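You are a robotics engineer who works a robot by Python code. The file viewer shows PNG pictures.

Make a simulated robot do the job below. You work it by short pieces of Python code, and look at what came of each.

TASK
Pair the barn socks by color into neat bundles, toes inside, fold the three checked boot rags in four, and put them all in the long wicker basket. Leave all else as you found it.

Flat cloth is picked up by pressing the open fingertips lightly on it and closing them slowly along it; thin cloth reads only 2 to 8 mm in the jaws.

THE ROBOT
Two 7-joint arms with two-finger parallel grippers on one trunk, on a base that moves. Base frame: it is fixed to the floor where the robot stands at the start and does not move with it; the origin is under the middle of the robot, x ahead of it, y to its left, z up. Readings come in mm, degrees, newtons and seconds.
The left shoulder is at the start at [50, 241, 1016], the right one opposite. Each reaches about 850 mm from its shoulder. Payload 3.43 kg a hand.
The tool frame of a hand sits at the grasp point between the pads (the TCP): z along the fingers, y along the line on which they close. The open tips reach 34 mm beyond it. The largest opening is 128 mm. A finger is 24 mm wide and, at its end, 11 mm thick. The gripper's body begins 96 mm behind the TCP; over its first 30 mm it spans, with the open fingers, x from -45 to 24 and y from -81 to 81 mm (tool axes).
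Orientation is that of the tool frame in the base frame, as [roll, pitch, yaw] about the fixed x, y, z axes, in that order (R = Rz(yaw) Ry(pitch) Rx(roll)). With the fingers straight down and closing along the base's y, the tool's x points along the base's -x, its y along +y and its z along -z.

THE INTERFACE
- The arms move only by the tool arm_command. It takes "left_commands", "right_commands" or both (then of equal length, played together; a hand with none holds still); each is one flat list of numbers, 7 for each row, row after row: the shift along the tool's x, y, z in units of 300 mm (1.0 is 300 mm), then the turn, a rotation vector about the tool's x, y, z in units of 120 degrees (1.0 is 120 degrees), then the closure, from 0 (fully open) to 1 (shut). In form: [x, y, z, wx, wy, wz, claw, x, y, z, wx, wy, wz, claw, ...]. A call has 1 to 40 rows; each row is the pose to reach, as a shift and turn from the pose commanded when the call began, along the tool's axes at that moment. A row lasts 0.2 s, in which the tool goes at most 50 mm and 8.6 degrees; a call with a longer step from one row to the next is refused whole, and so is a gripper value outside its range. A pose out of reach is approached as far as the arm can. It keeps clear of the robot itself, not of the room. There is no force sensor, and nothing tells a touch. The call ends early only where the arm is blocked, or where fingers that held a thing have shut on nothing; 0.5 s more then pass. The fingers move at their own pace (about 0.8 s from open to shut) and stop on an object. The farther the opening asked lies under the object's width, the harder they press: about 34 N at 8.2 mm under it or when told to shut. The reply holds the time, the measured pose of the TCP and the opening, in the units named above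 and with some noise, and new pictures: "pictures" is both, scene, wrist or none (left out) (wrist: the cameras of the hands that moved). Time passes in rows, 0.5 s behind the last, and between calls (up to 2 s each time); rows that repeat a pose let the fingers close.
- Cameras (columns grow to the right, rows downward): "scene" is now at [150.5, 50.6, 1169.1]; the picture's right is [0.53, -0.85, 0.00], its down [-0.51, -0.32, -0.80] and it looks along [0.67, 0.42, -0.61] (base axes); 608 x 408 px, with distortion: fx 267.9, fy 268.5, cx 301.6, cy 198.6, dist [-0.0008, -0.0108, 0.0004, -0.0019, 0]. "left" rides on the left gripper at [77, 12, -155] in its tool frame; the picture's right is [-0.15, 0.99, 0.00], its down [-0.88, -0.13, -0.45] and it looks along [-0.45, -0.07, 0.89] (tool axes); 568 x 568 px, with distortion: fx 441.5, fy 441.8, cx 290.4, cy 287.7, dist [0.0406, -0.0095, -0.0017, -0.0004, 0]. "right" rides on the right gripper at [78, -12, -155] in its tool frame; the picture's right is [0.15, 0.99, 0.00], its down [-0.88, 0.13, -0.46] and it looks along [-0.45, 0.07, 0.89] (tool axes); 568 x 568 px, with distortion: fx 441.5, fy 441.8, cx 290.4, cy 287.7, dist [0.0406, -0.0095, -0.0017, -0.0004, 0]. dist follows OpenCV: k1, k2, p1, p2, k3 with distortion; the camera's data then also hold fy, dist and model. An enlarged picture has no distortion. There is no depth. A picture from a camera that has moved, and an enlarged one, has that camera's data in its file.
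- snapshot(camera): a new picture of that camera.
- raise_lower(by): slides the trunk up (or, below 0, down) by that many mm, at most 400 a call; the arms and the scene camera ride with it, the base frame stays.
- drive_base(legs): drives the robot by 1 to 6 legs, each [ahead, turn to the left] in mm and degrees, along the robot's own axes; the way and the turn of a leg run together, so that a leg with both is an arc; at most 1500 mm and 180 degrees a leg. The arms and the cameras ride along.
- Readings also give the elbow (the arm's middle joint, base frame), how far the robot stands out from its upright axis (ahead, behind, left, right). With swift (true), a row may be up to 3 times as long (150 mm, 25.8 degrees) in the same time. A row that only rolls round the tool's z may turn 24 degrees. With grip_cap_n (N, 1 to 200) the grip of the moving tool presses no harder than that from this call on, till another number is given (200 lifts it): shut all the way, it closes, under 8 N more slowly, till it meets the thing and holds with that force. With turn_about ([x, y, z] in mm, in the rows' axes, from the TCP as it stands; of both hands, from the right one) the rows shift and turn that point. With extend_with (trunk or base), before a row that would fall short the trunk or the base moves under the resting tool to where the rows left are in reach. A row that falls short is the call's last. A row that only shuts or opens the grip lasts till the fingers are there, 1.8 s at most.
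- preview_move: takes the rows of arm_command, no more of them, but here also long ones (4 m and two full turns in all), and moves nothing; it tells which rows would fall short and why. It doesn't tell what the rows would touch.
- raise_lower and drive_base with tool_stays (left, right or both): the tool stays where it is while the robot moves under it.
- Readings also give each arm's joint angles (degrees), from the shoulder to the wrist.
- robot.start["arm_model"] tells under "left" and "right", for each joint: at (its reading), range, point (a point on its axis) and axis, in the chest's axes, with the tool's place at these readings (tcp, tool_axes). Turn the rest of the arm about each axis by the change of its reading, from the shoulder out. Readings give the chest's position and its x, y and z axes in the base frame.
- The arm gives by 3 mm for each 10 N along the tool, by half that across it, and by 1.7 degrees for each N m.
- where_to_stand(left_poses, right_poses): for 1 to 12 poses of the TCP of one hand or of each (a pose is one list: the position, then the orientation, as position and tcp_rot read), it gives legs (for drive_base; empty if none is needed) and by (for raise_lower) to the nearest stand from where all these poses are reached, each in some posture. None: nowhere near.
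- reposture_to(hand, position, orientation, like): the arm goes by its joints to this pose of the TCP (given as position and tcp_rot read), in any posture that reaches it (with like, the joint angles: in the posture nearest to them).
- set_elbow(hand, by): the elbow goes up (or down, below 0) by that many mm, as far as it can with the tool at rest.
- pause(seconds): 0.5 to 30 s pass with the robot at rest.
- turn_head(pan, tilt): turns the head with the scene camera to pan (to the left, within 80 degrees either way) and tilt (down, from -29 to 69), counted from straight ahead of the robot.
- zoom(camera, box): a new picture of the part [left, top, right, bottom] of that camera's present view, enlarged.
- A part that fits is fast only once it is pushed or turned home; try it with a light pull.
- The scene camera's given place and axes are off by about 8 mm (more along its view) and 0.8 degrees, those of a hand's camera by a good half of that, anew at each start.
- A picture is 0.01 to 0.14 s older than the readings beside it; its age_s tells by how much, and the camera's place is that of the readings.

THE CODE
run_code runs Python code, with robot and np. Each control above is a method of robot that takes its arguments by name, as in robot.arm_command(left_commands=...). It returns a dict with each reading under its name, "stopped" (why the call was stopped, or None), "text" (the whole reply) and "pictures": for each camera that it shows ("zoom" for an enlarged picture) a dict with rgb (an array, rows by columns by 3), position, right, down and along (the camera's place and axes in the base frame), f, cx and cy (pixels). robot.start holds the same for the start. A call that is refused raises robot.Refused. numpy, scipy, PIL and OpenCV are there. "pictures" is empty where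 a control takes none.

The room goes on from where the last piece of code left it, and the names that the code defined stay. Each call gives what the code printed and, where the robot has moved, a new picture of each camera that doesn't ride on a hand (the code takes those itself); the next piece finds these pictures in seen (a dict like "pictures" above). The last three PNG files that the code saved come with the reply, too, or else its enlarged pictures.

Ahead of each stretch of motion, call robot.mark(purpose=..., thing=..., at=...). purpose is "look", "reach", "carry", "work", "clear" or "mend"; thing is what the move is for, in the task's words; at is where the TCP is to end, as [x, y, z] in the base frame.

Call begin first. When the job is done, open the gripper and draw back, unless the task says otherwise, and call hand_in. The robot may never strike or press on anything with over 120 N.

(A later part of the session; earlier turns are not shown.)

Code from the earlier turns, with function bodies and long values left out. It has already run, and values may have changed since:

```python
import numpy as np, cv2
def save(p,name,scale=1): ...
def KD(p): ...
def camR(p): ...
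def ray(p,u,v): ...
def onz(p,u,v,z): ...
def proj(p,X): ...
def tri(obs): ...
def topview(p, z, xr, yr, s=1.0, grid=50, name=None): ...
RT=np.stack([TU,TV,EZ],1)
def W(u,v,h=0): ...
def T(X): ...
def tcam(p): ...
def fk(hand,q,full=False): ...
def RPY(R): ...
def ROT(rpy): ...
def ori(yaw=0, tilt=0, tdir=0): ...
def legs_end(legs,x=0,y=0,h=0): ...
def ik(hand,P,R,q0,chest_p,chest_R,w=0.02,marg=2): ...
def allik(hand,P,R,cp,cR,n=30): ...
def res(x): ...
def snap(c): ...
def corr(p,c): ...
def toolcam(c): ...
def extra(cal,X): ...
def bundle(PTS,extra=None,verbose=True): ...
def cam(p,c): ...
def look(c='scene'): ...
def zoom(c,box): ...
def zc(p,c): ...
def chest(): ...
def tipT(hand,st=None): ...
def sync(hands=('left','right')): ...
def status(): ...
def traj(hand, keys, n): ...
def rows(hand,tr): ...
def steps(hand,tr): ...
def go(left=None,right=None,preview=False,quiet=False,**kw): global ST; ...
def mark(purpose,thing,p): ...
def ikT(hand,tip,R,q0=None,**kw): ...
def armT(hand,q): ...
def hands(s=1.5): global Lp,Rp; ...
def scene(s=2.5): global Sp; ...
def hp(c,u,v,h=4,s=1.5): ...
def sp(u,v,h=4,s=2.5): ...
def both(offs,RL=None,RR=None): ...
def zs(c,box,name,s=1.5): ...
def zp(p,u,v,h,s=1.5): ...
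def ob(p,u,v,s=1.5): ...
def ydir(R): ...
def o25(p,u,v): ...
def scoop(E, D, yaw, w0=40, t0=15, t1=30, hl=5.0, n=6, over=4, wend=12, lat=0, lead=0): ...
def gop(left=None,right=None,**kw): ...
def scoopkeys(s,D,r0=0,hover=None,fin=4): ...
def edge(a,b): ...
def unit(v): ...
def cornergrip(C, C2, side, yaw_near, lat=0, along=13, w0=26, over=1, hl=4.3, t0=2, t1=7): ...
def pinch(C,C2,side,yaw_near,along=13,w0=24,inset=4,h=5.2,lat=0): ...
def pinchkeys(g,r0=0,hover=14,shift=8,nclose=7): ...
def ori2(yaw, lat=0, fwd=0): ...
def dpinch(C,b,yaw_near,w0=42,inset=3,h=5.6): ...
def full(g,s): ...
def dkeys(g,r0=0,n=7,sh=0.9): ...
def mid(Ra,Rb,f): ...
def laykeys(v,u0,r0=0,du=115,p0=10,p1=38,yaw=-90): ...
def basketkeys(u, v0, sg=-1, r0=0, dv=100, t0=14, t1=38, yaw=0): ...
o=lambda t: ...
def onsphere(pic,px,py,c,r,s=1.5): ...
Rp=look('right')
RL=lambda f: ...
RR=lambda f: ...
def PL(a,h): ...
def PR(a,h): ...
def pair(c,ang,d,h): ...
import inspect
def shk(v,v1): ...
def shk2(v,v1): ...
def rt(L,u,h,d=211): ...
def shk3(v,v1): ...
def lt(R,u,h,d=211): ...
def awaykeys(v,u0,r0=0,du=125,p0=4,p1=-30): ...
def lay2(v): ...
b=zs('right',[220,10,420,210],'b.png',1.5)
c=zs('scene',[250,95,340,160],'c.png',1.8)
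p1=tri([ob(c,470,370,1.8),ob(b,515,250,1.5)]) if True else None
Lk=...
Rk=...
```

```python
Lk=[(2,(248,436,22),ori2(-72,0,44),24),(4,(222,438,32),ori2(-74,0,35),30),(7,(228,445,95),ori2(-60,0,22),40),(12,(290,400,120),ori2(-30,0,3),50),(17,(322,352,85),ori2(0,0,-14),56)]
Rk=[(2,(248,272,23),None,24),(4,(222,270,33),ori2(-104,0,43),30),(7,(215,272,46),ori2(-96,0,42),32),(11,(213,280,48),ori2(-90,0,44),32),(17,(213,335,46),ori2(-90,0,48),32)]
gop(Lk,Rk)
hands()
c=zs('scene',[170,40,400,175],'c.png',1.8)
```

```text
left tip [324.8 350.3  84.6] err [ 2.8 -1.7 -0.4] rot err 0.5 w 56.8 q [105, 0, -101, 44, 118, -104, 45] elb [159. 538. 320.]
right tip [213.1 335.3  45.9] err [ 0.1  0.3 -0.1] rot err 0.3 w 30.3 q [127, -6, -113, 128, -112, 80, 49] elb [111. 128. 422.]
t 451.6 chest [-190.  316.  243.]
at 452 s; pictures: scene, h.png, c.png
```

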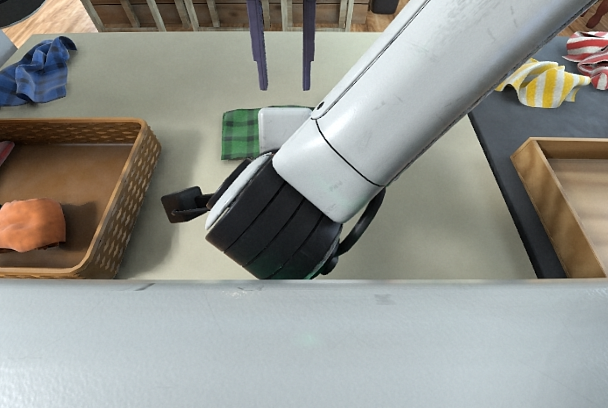

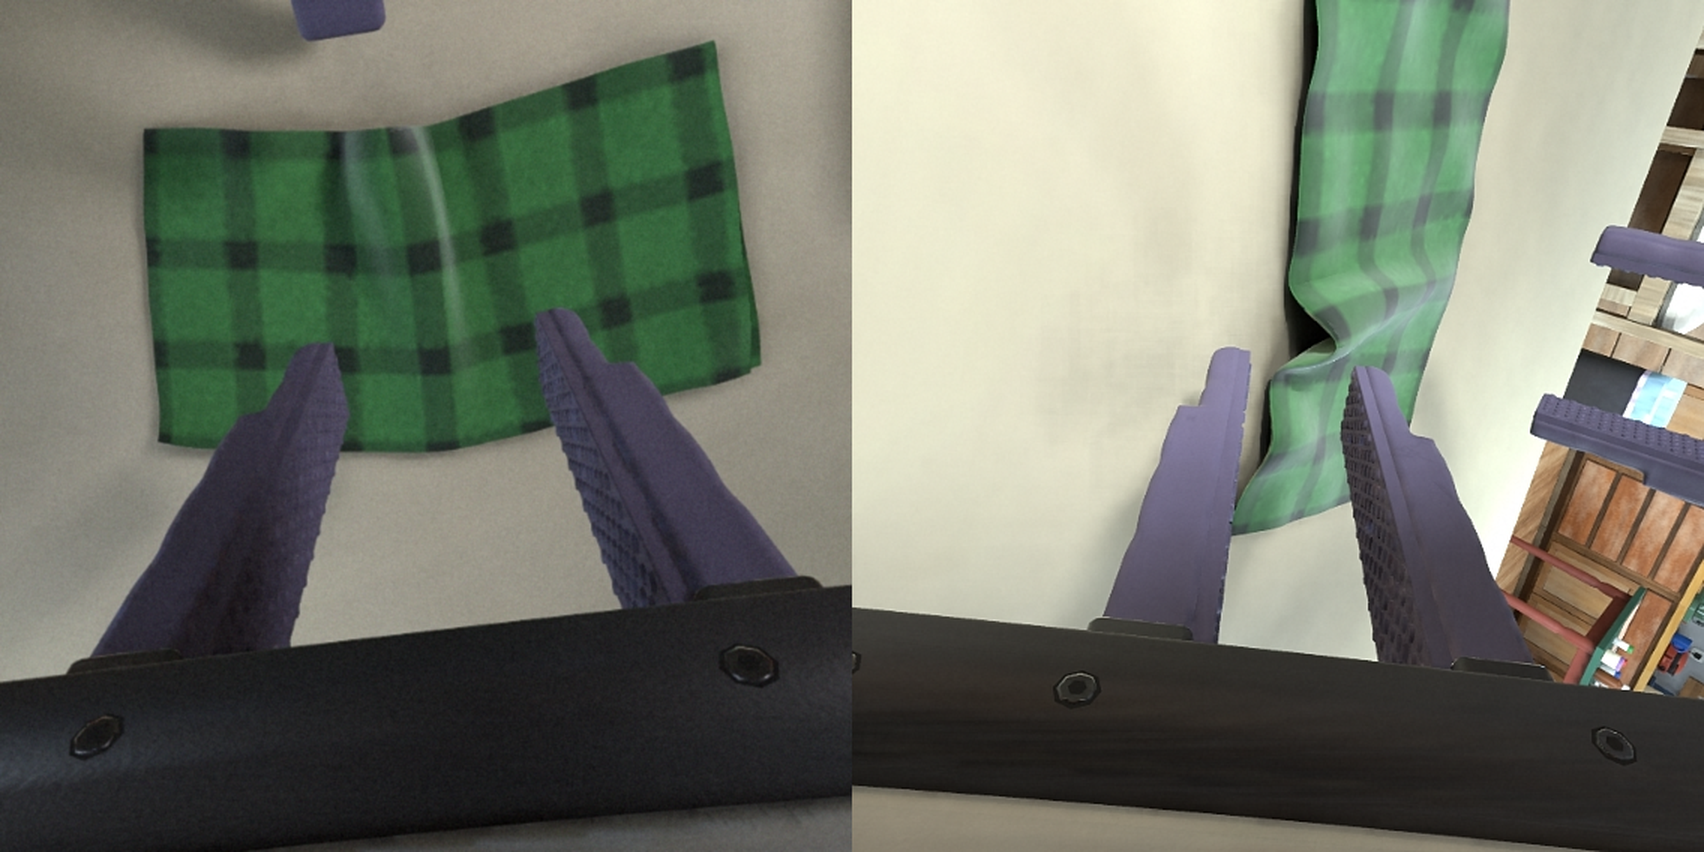

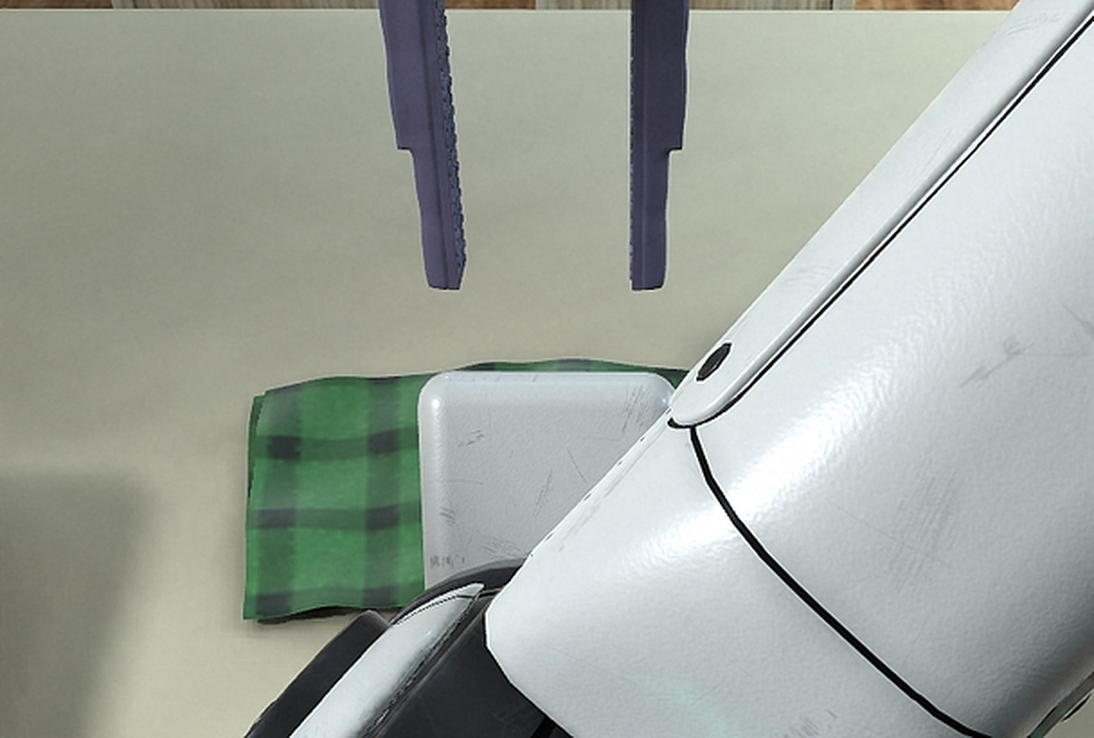

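```python
a=zs('left',[200,60,380,240],'a.png',1.5)
b=zs('right',[260,140,400,280],'b.png',1.5)
for n,(x,y) in dict(fr=(145,128),fl=(715,41),ol=(759,365),orr=(159,441),om=(455,450)).items(): print(n,np.round(zp(Lp,x,y,11),1))
print(robot.start['arm_model']['left'].keys() if isinstance(robot.start['arm_model']['left'],dict) else '')
print([j['range'] for j in robot.start['arm_model']['left']['joints']] if 'joints' in robot.start['arm_model']['left'] else robot.start['arm_model']['left'])
```

```text
fr [232.8 251.6  11. ]
fl [234.1 458.4  11. ]
ol [350.3 471.3  11. ]
orr [349.6 228.5  11. ]
om [369.  349.2  11. ]
dict_keys(['at', 'range', 'point', 'axis', 'slides', 'tcp', 'tool_axes'])
{'at': [-34.01, 131.68, 39.47, 80.21, 123.35, -92.97, 16.71], 'range': [[-66.0, 170.0], [-23.0, 147.0], [-147.0, 147.0], [2.0, 144.0], [-164.0, 164.0], [-115.0, 115.0], [-172.0, 172.0]], 'point': [[50.0, 176.7, 0.0], [50.0, 241.1, 0.0], [84.6, 310.6, 51.3], [183.4, 464.2, 170.1], [279.4, 452.6, 186.5], [474.3, 393.5, 198.0], [474.5, 393.5, 143.0]], 'axis': [[0.0, -1.0, 0.0], [0.829, 0.0, -0.5593], [-0.3719, -0.7468, -0.5513], [0.2045, 0.5134, -0.8334], [-0.9555, 0.2896, -0.0561], [-0.29, -0.957, -0.0011], [-0.0044, 0.0002, 1.0]], 'slides': [False, False, False, False, False, False, False], 'tcp': [475.3, 393.4, -38.0], 'tool_axes': [[-1.0, 0.0026, -0.0044], [0.0026, 1.0, -0.0001], [0.0044, -0.0002, -1.0]]}
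at 452 s; pictures: a.png, b.png
```

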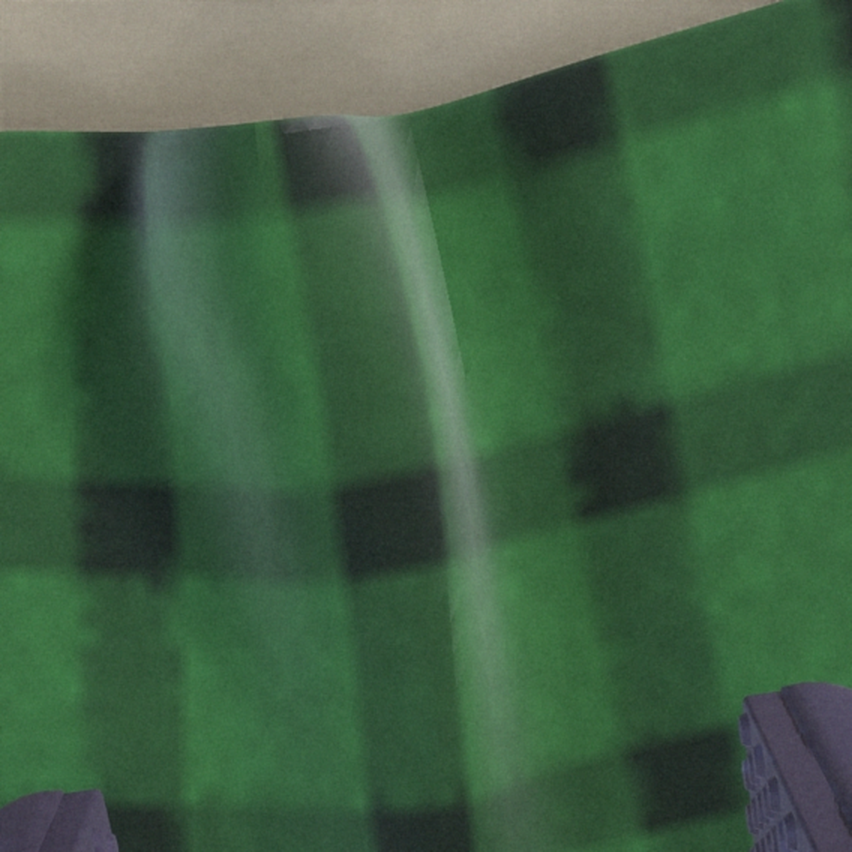

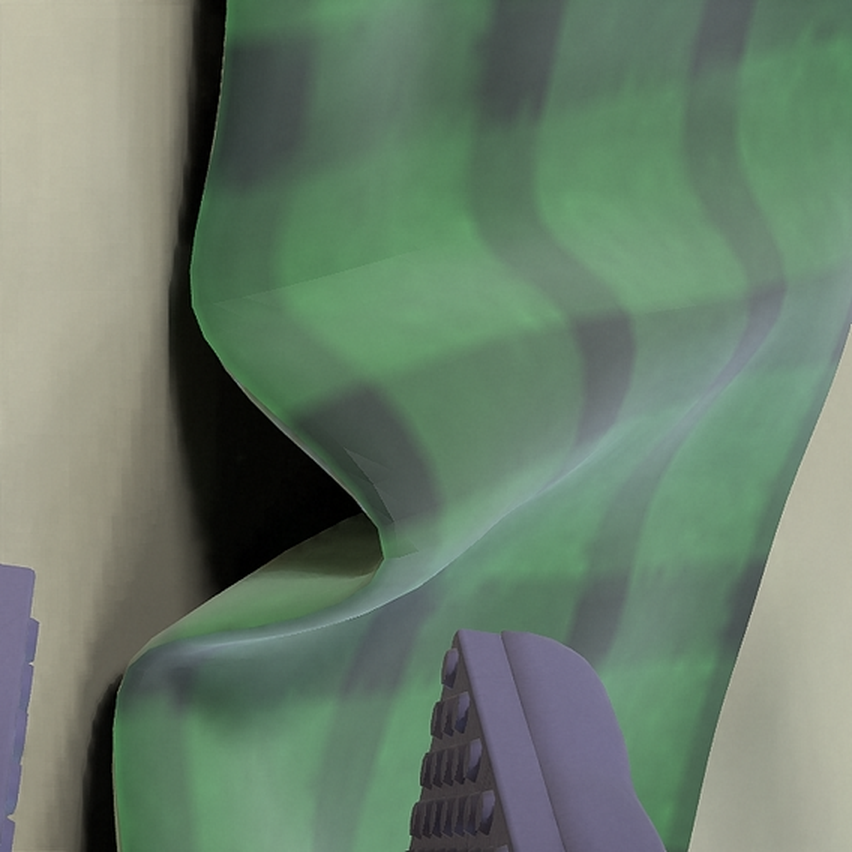

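```python
print(tri([ob(a,365,116),ob(b,290,420)]),tri([ob(a,280,121),ob(b,378,525)]),tri([ob(a,392,527),ob(b,607,380)]),tri([ob(a,440,470),ob(b,568,322)]),tri([ob(a,420,119),ob(b,200,320)]))
print(Lp['position'],Rp['position'])
```

```text
(array([247.1, 349.5,  20.4]), [1.5, 1.5]) (array([248.8, 341.7,  30.4]), [0.3, 0.3]) (array([292.5, 347.5,  23.6]), [0.3, 0.3]) (array([286.8, 353.6,  21.4]), [0.6, 0.6]) (array([246.1, 355.5,   9.5]), [1.6, 1.6])
[300.79 358.14 274.89] [ 64.63 416.71 160.16]
at 452 s; pictures: none, as the robot has not moved
```

```python
mark('work','green boot rag',(272,354,8))
Lk=[(2,(318,352,84),ori2(0,0,-10),58),(6,(280,354,40),ori2(0,0,-1),60),(8,(272,354,14),ori(0),60),(9,(272,354,8.0),None,60),(10,None,None,60),(16,(270,354,8.0),None,20),(17,None,None,20)]
Rk=[(3,(205,270,70),ori2(-88,0,36),32),(8,(240,110,120),ori2(-80,0,12),32),(17,None,None,None)]
gop(Lk,Rk)
hands()
c=zs('scene',[190,60,380,180],'c.png',1.8)
```

```text
left tip [272.7 352.3   9. ] err [ 2.7 -1.7  1. ] rot err 0.5 w 19.5 q [107, 15, -105, 89, 106, -80, 70] elb [151. 623. 324.]
right tip [239.3 110.7 120.3] err [-0.7  0.7  0.3] rot err 0.3 w 30.3 q [133, 50, -113, 117, -72, 82, -37] elb [  26. -147.  384.]
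t 456.8 chest [-190.  316.  243.]
at 457 s; pictures: scene, h.png, c.png
```

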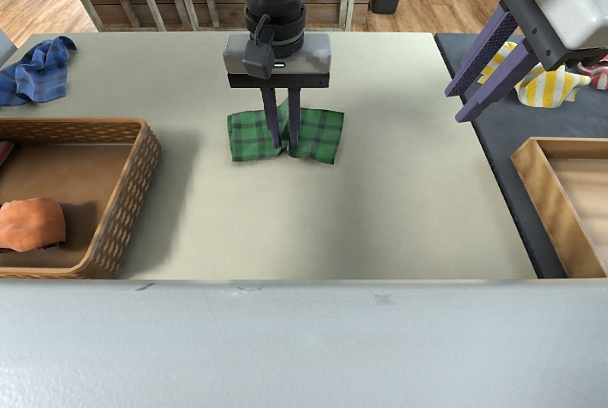

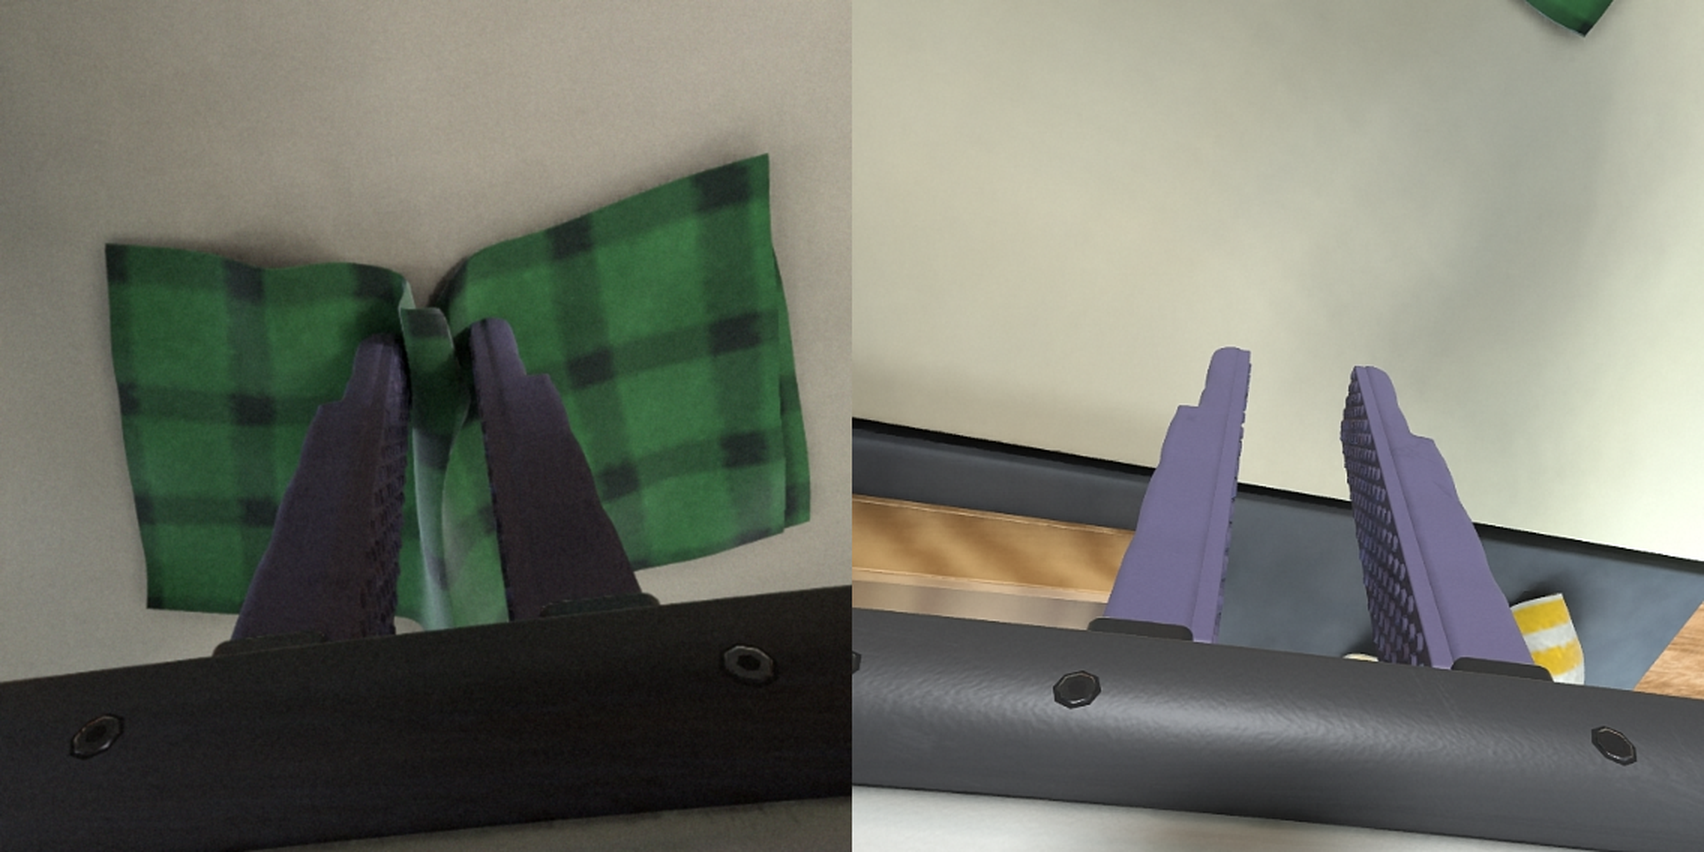

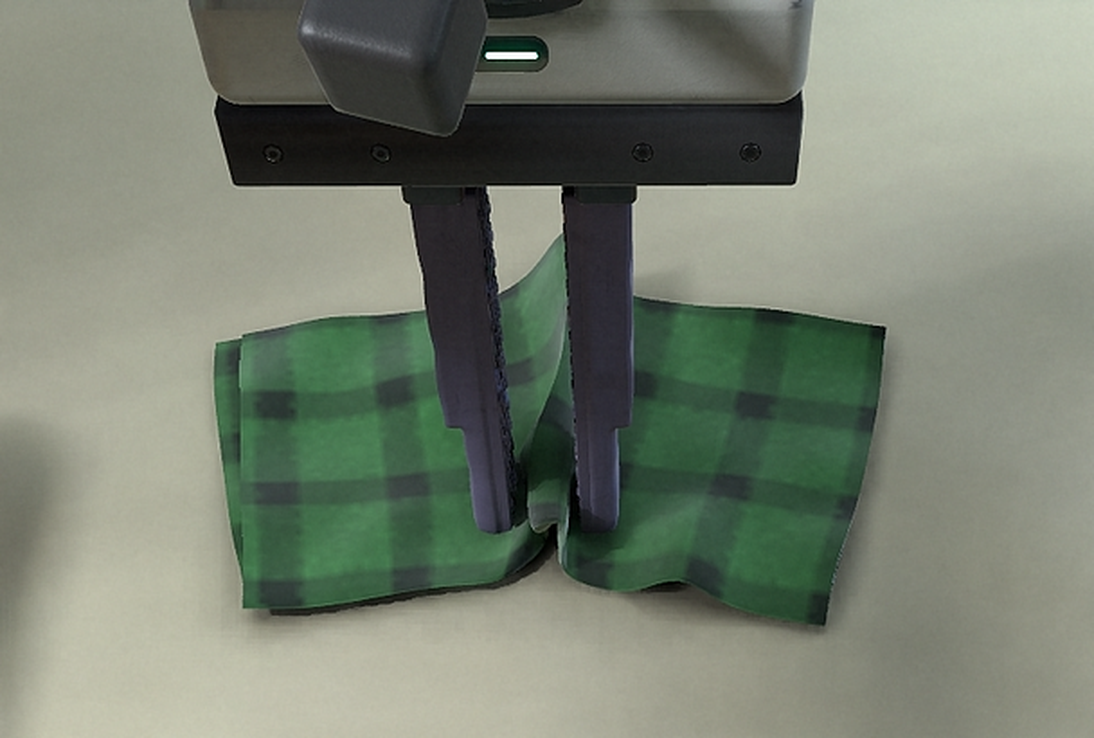

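```python
a=zs('left',[210,160,370,430],'a.png',1.5)
c=zs('scene',[255,92,325,168],'c.png',1.8)
```

```text
at 457 s; pictures: a.png, c.png
```

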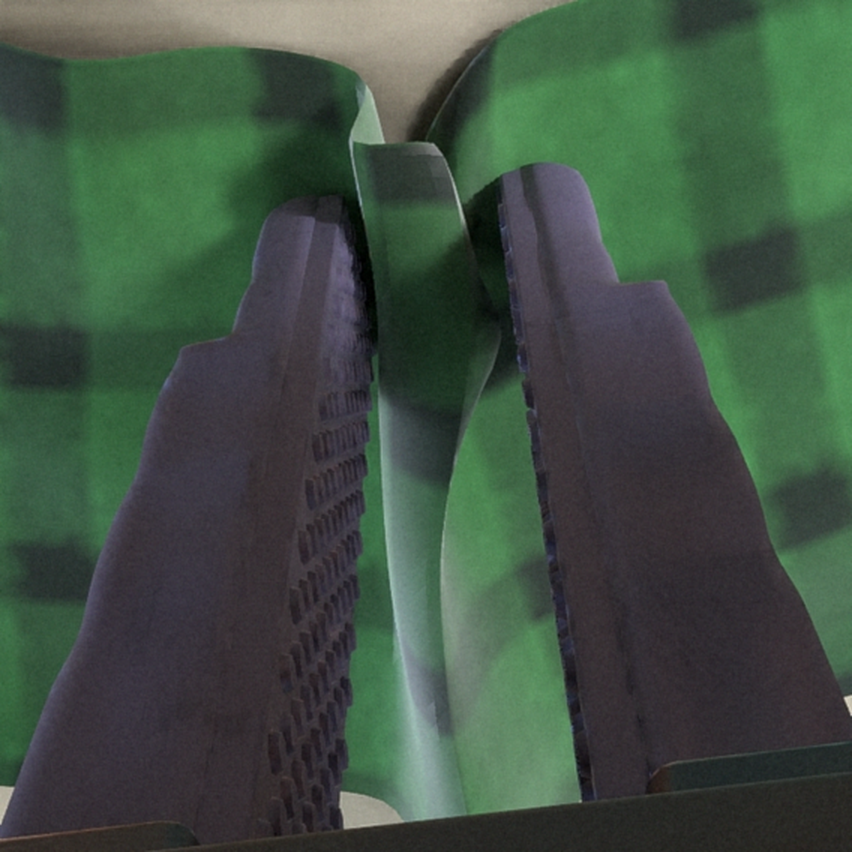

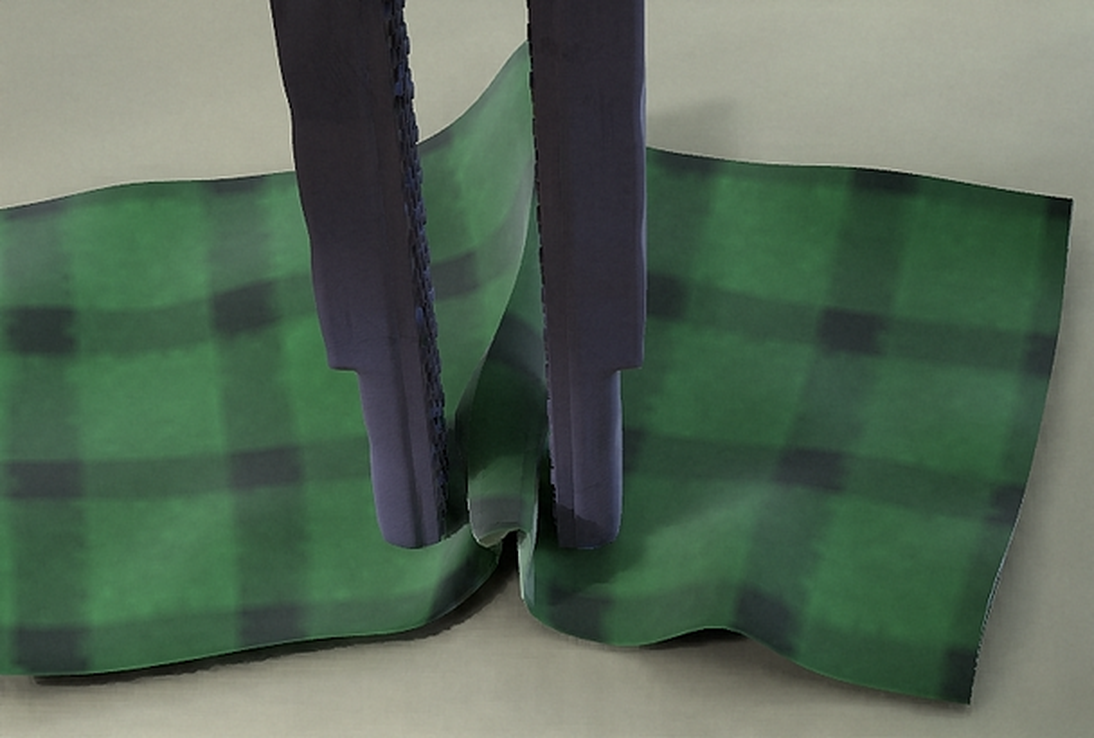

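```python
mark('reach','green boot rag',(308,353,22))
gop([(1,(270,354,13),None,22),(3,(274,354,24),None,40),(6,(308,353,24),None,50)])
Lp=look('left'); save(Lp,'h.png',1.8)
c=zs('scene',[215,75,355,170],'c.png',1.8)
```

```text
left tip [310.5 351.6  23.6] err [ 2.5 -1.4 -0.4] rot err 0.6 w 50.4 q [106, 12, -105, 77, 108, -83, 62] elb [154. 606. 324.]
right tip [239.4 110.7 120.2] err [-0.6  0.7  0.2] rot err 0.3 w 30.3 q [133, 50, -113, 117, -72, 82, -37] elb [  27. -147.  384.]
t 458.4 chest [-190.  316.  243.]
at 458 s; pictures: scene, h.png, c.png
```

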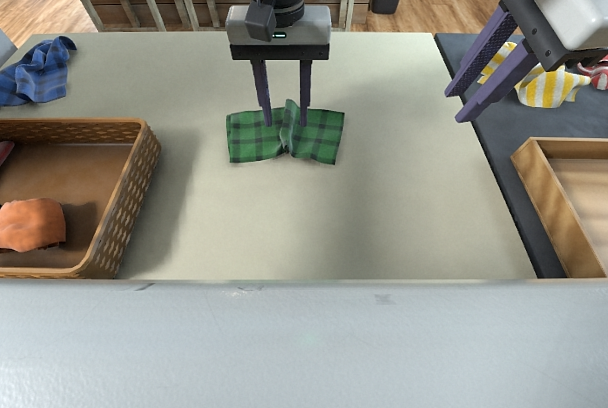

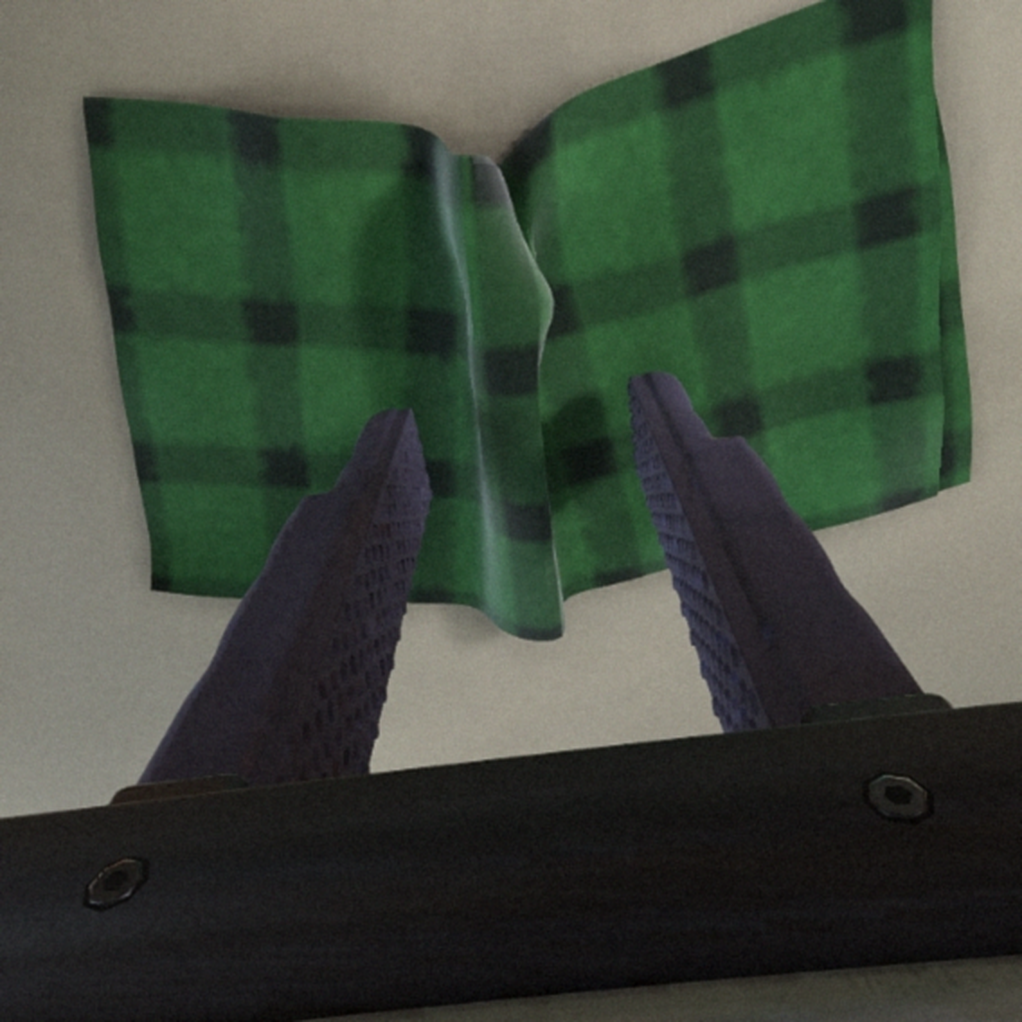

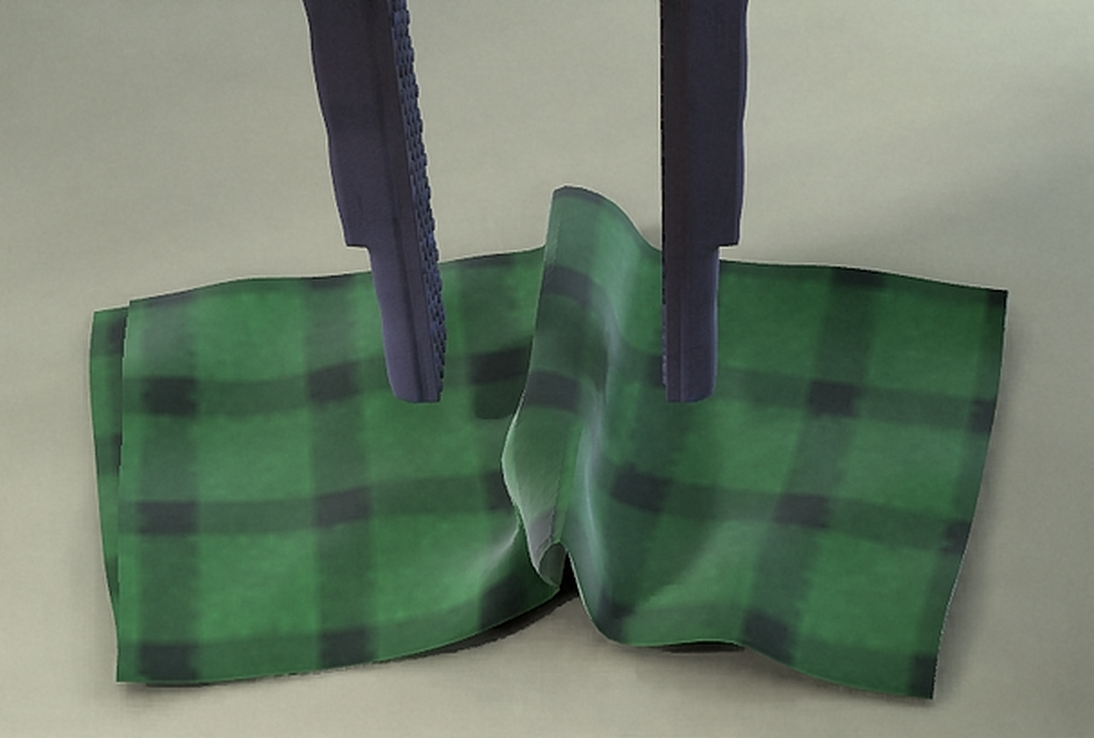

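```python
mark('reach','green boot rag',(309,354,11))
gop([(2,(308.5,354,11.3),None,42),(7,None,None,10),(8,None,None,0),(9,None,None,0)])
Lp=look('left'); save(Lp,'h.png',1.5)
c=zs('scene',[215,75,355,170],'c.png',1.8)
```

```text
left tip [311.4 352.7  11.5] err [ 2.9 -1.3  0.2] rot err 0.6 w 3.1 q [105, 12, -105, 78, 107, -82, 62] elb [156. 606. 318.]
right tip [239.4 110.6 120.2] err [-0.6  0.6  0.2] rot err 0.3 w 30.3 q [133, 50, -113, 117, -72, 82, -37] elb [  27. -147.  384.]
t 462.0 chest [-190.  316.  243.]
at 462 s; pictures: scene, h.png, c.png
```

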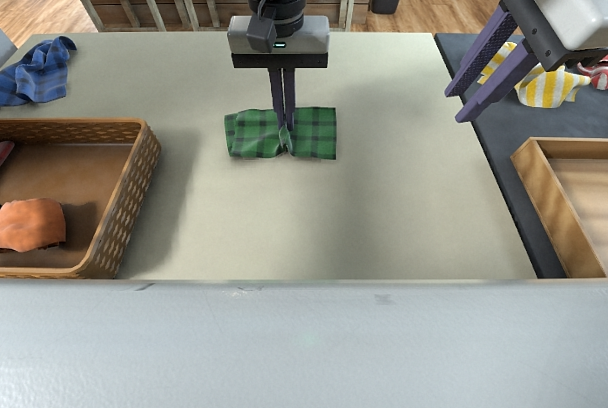

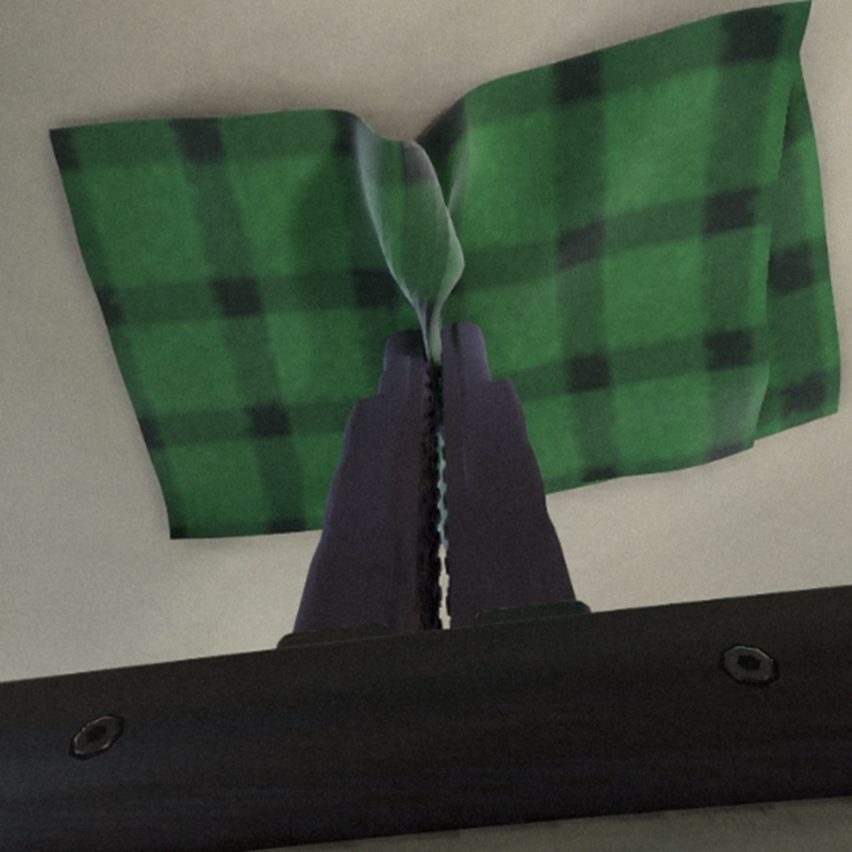

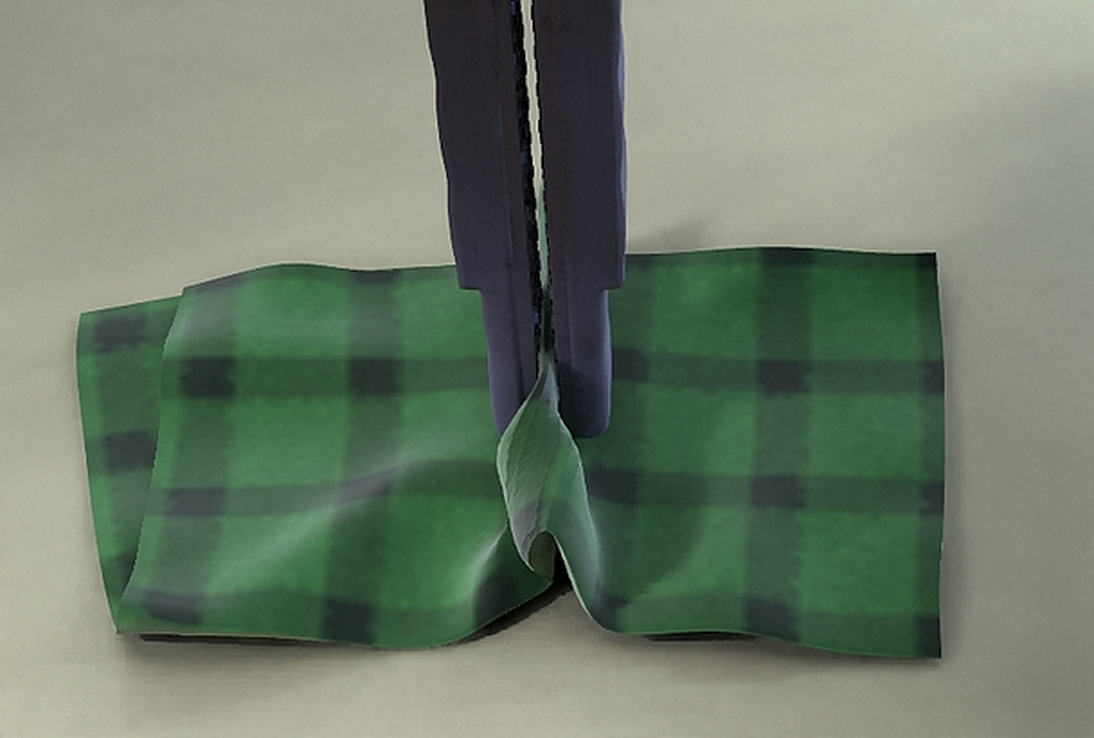

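```python
mark('work','green boot rag',(309,354,45))
gop([(3,(308.5,354,45),None,0)])
Lp=look('left'); save(Lp,'h.png',1.5)
c=zs('scene',[215,75,355,170],'c.png',1.8)
Rp=look('right'); save(Rp,'r.png',1.2)
```

```text
left tip [311.  352.7  44.7] err [ 2.5 -1.3 -0.3] rot err 0.6 w 3.1 q [108, 12, -103, 77, 109, -86, 62] elb [152. 606. 331.]
right tip [239.3 110.6 120.1] err [-0.7  0.6  0.1] rot err 0.2 w 30.3 q [133, 50, -113, 117, -72, 82, -37] elb [  27. -147.  384.]
t 463.1 chest [-190.  316.  243.]
at 463 s; pictures: scene, h.png, c.png, r.png
```

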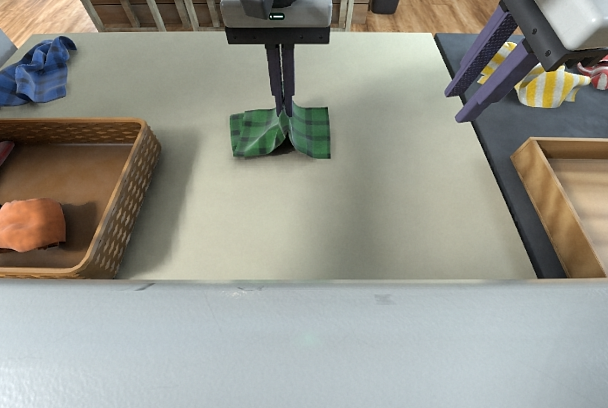

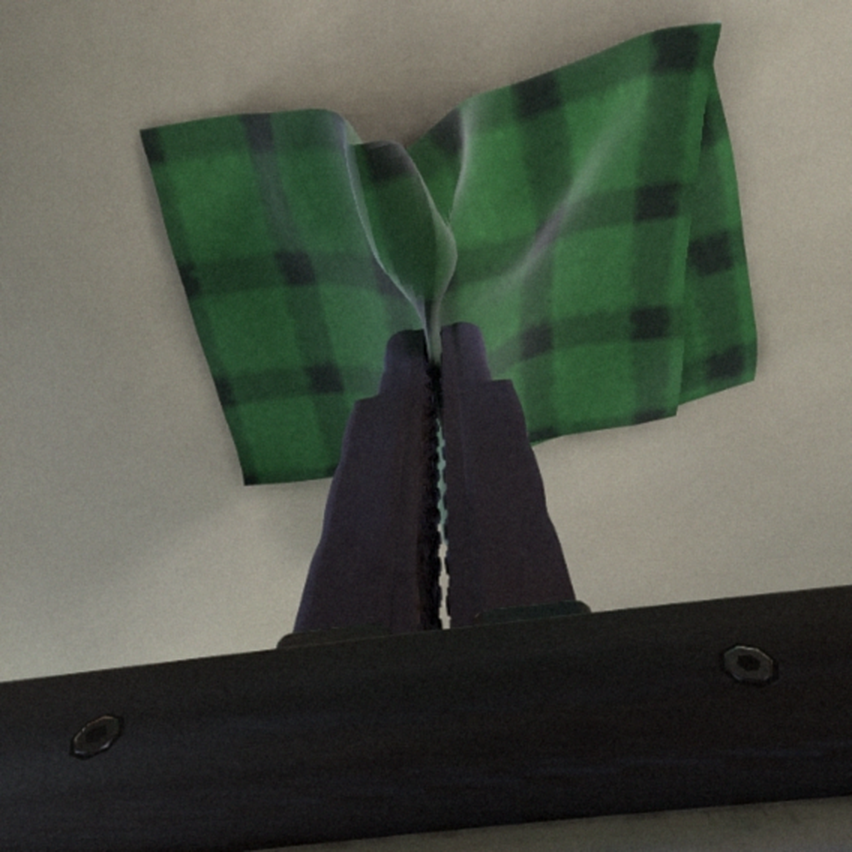

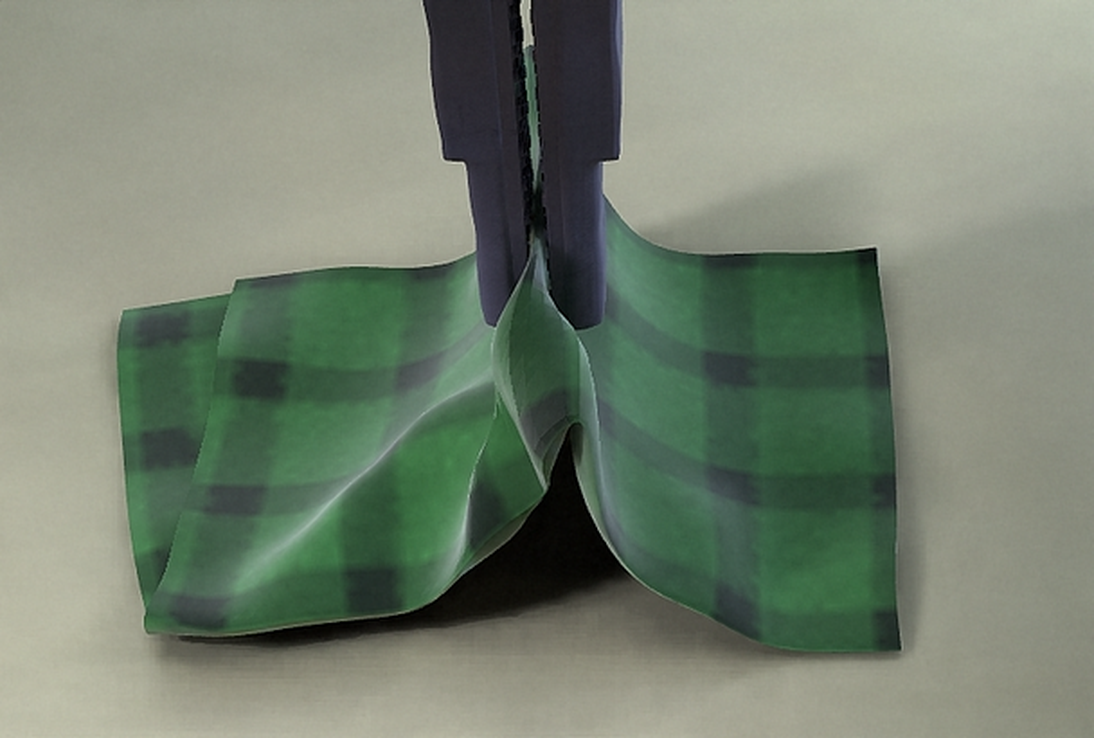

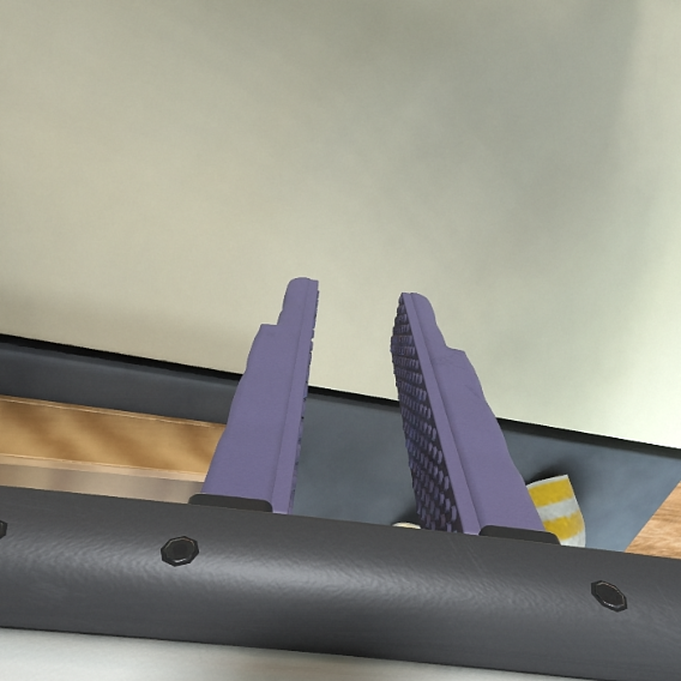

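```python
mark('mend','green boot rag',(309,354,24))
gop([(2,None,None,13),(5,(308.5,354,24),None,15)])
Lp=look('left'); save(Lp,'h.png',1.5)
c=zs('scene',[215,75,355,170],'c.png',1.8)
```

```text
left tip [311.1 352.8  24. ] err [ 2.6 -1.2  0. ] rot err 0.6 w 16.1 q [107, 12, -105, 77, 109, -83, 62] elb [154. 606. 325.]
right tip [239.4 110.6 120.3] err [-0.6  0.6  0.3] rot err 0.3 w 30.3 q [133, 50, -113, 117, -72, 82, -37] elb [  26. -147.  384.]
t 464.8 chest [-190.  316.  242.]
at 465 s; pictures: scene, h.png, c.png
```

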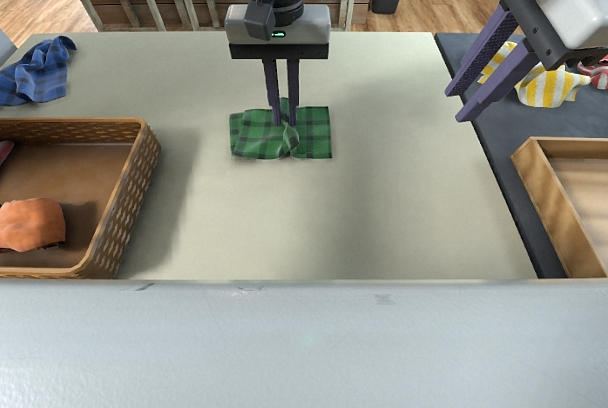

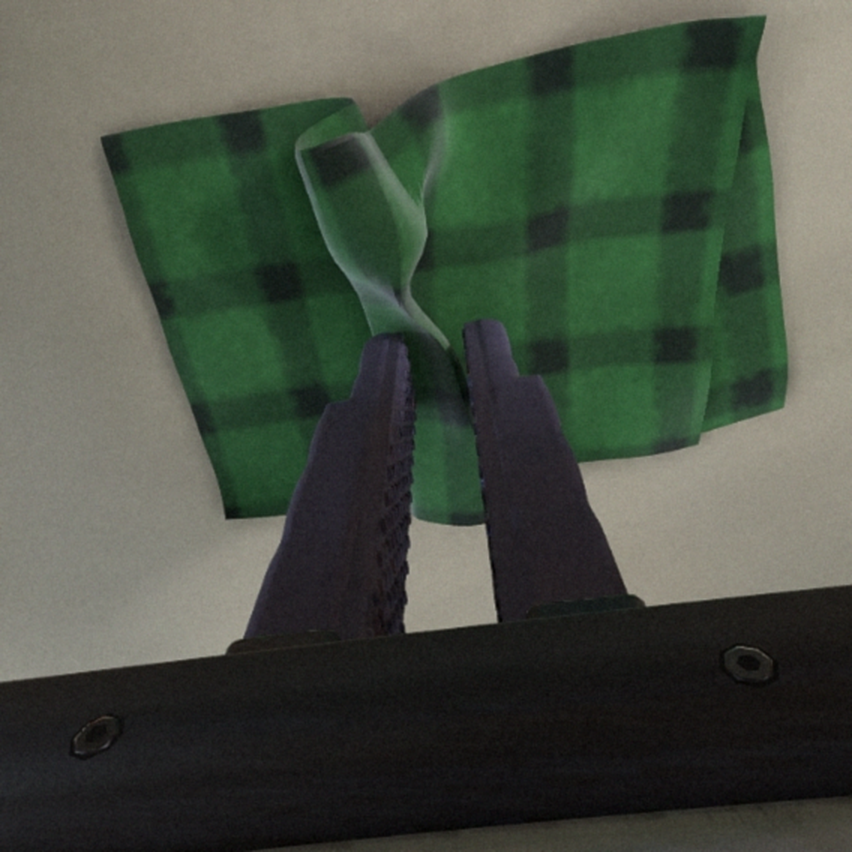

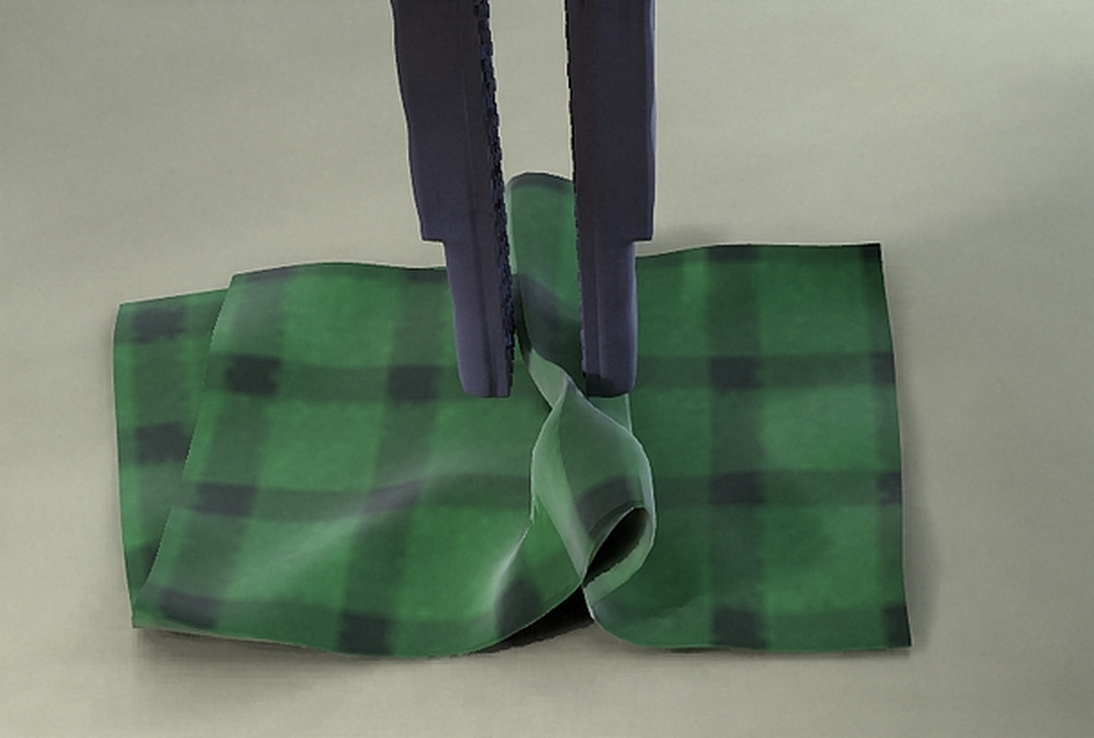

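```python
mark('mend','green boot rag',(316,355,13))
# tilt so that the +v fingertip is the lower one: fingers point toward -v
Rt=ori(0,8,-90)
y=RT.T@Rt[:,1]; print(y)
def lowtip(c,w,R):
    yy=RT.T@R[:,1]; return [np.round(np.array(c)+s*yy*(w/2+e),1) for s in (1,-1) for e in (0,11)]
print(lowtip((316,347,13.2),46,Rt))
```

```text
[-0.    0.99 -0.14]
[array([316. , 369.8,  10. ]), array([316. , 380.7,   8.5]), array([316. , 324.2,  16.4]), array([316. , 313.3,  17.9])]
at 465 s; pictures: none, as the robot has not moved
```

```python
gop([(1,(309,353,27),ori(0,3,-90),26),(3,(314,348,23),Rt,46),(5,(315,348,13.0),None,46),(6,None,None,46),(10,(314,356.5,14.2),None,63),(11,None,None,63),(12,(313,356,19),ori(0,5,-90),63)])
Lp=look('left'); save(Lp,'h.png',1.5)
c=zs('scene',[215,75,355,170],'c.png',1.8)
```

```text
left tip [316.1 355.1  19.5] err [ 3.1 -0.9  0.5] rot err 0.5 w 62.9 q [105, 16, -103, 80, 108, -80, 60] elb [153. 628. 315.]
right tip [239.3 110.6 120.1] err [-0.7  0.6  0.1] rot err 0.2 w 30.3 q [133, 50, -113, 117, -72, 82, -37] elb [  26. -147.  384.]
t 467.6 chest [-190.  316.  242.]
at 468 s; pictures: scene, h.png, c.png
```

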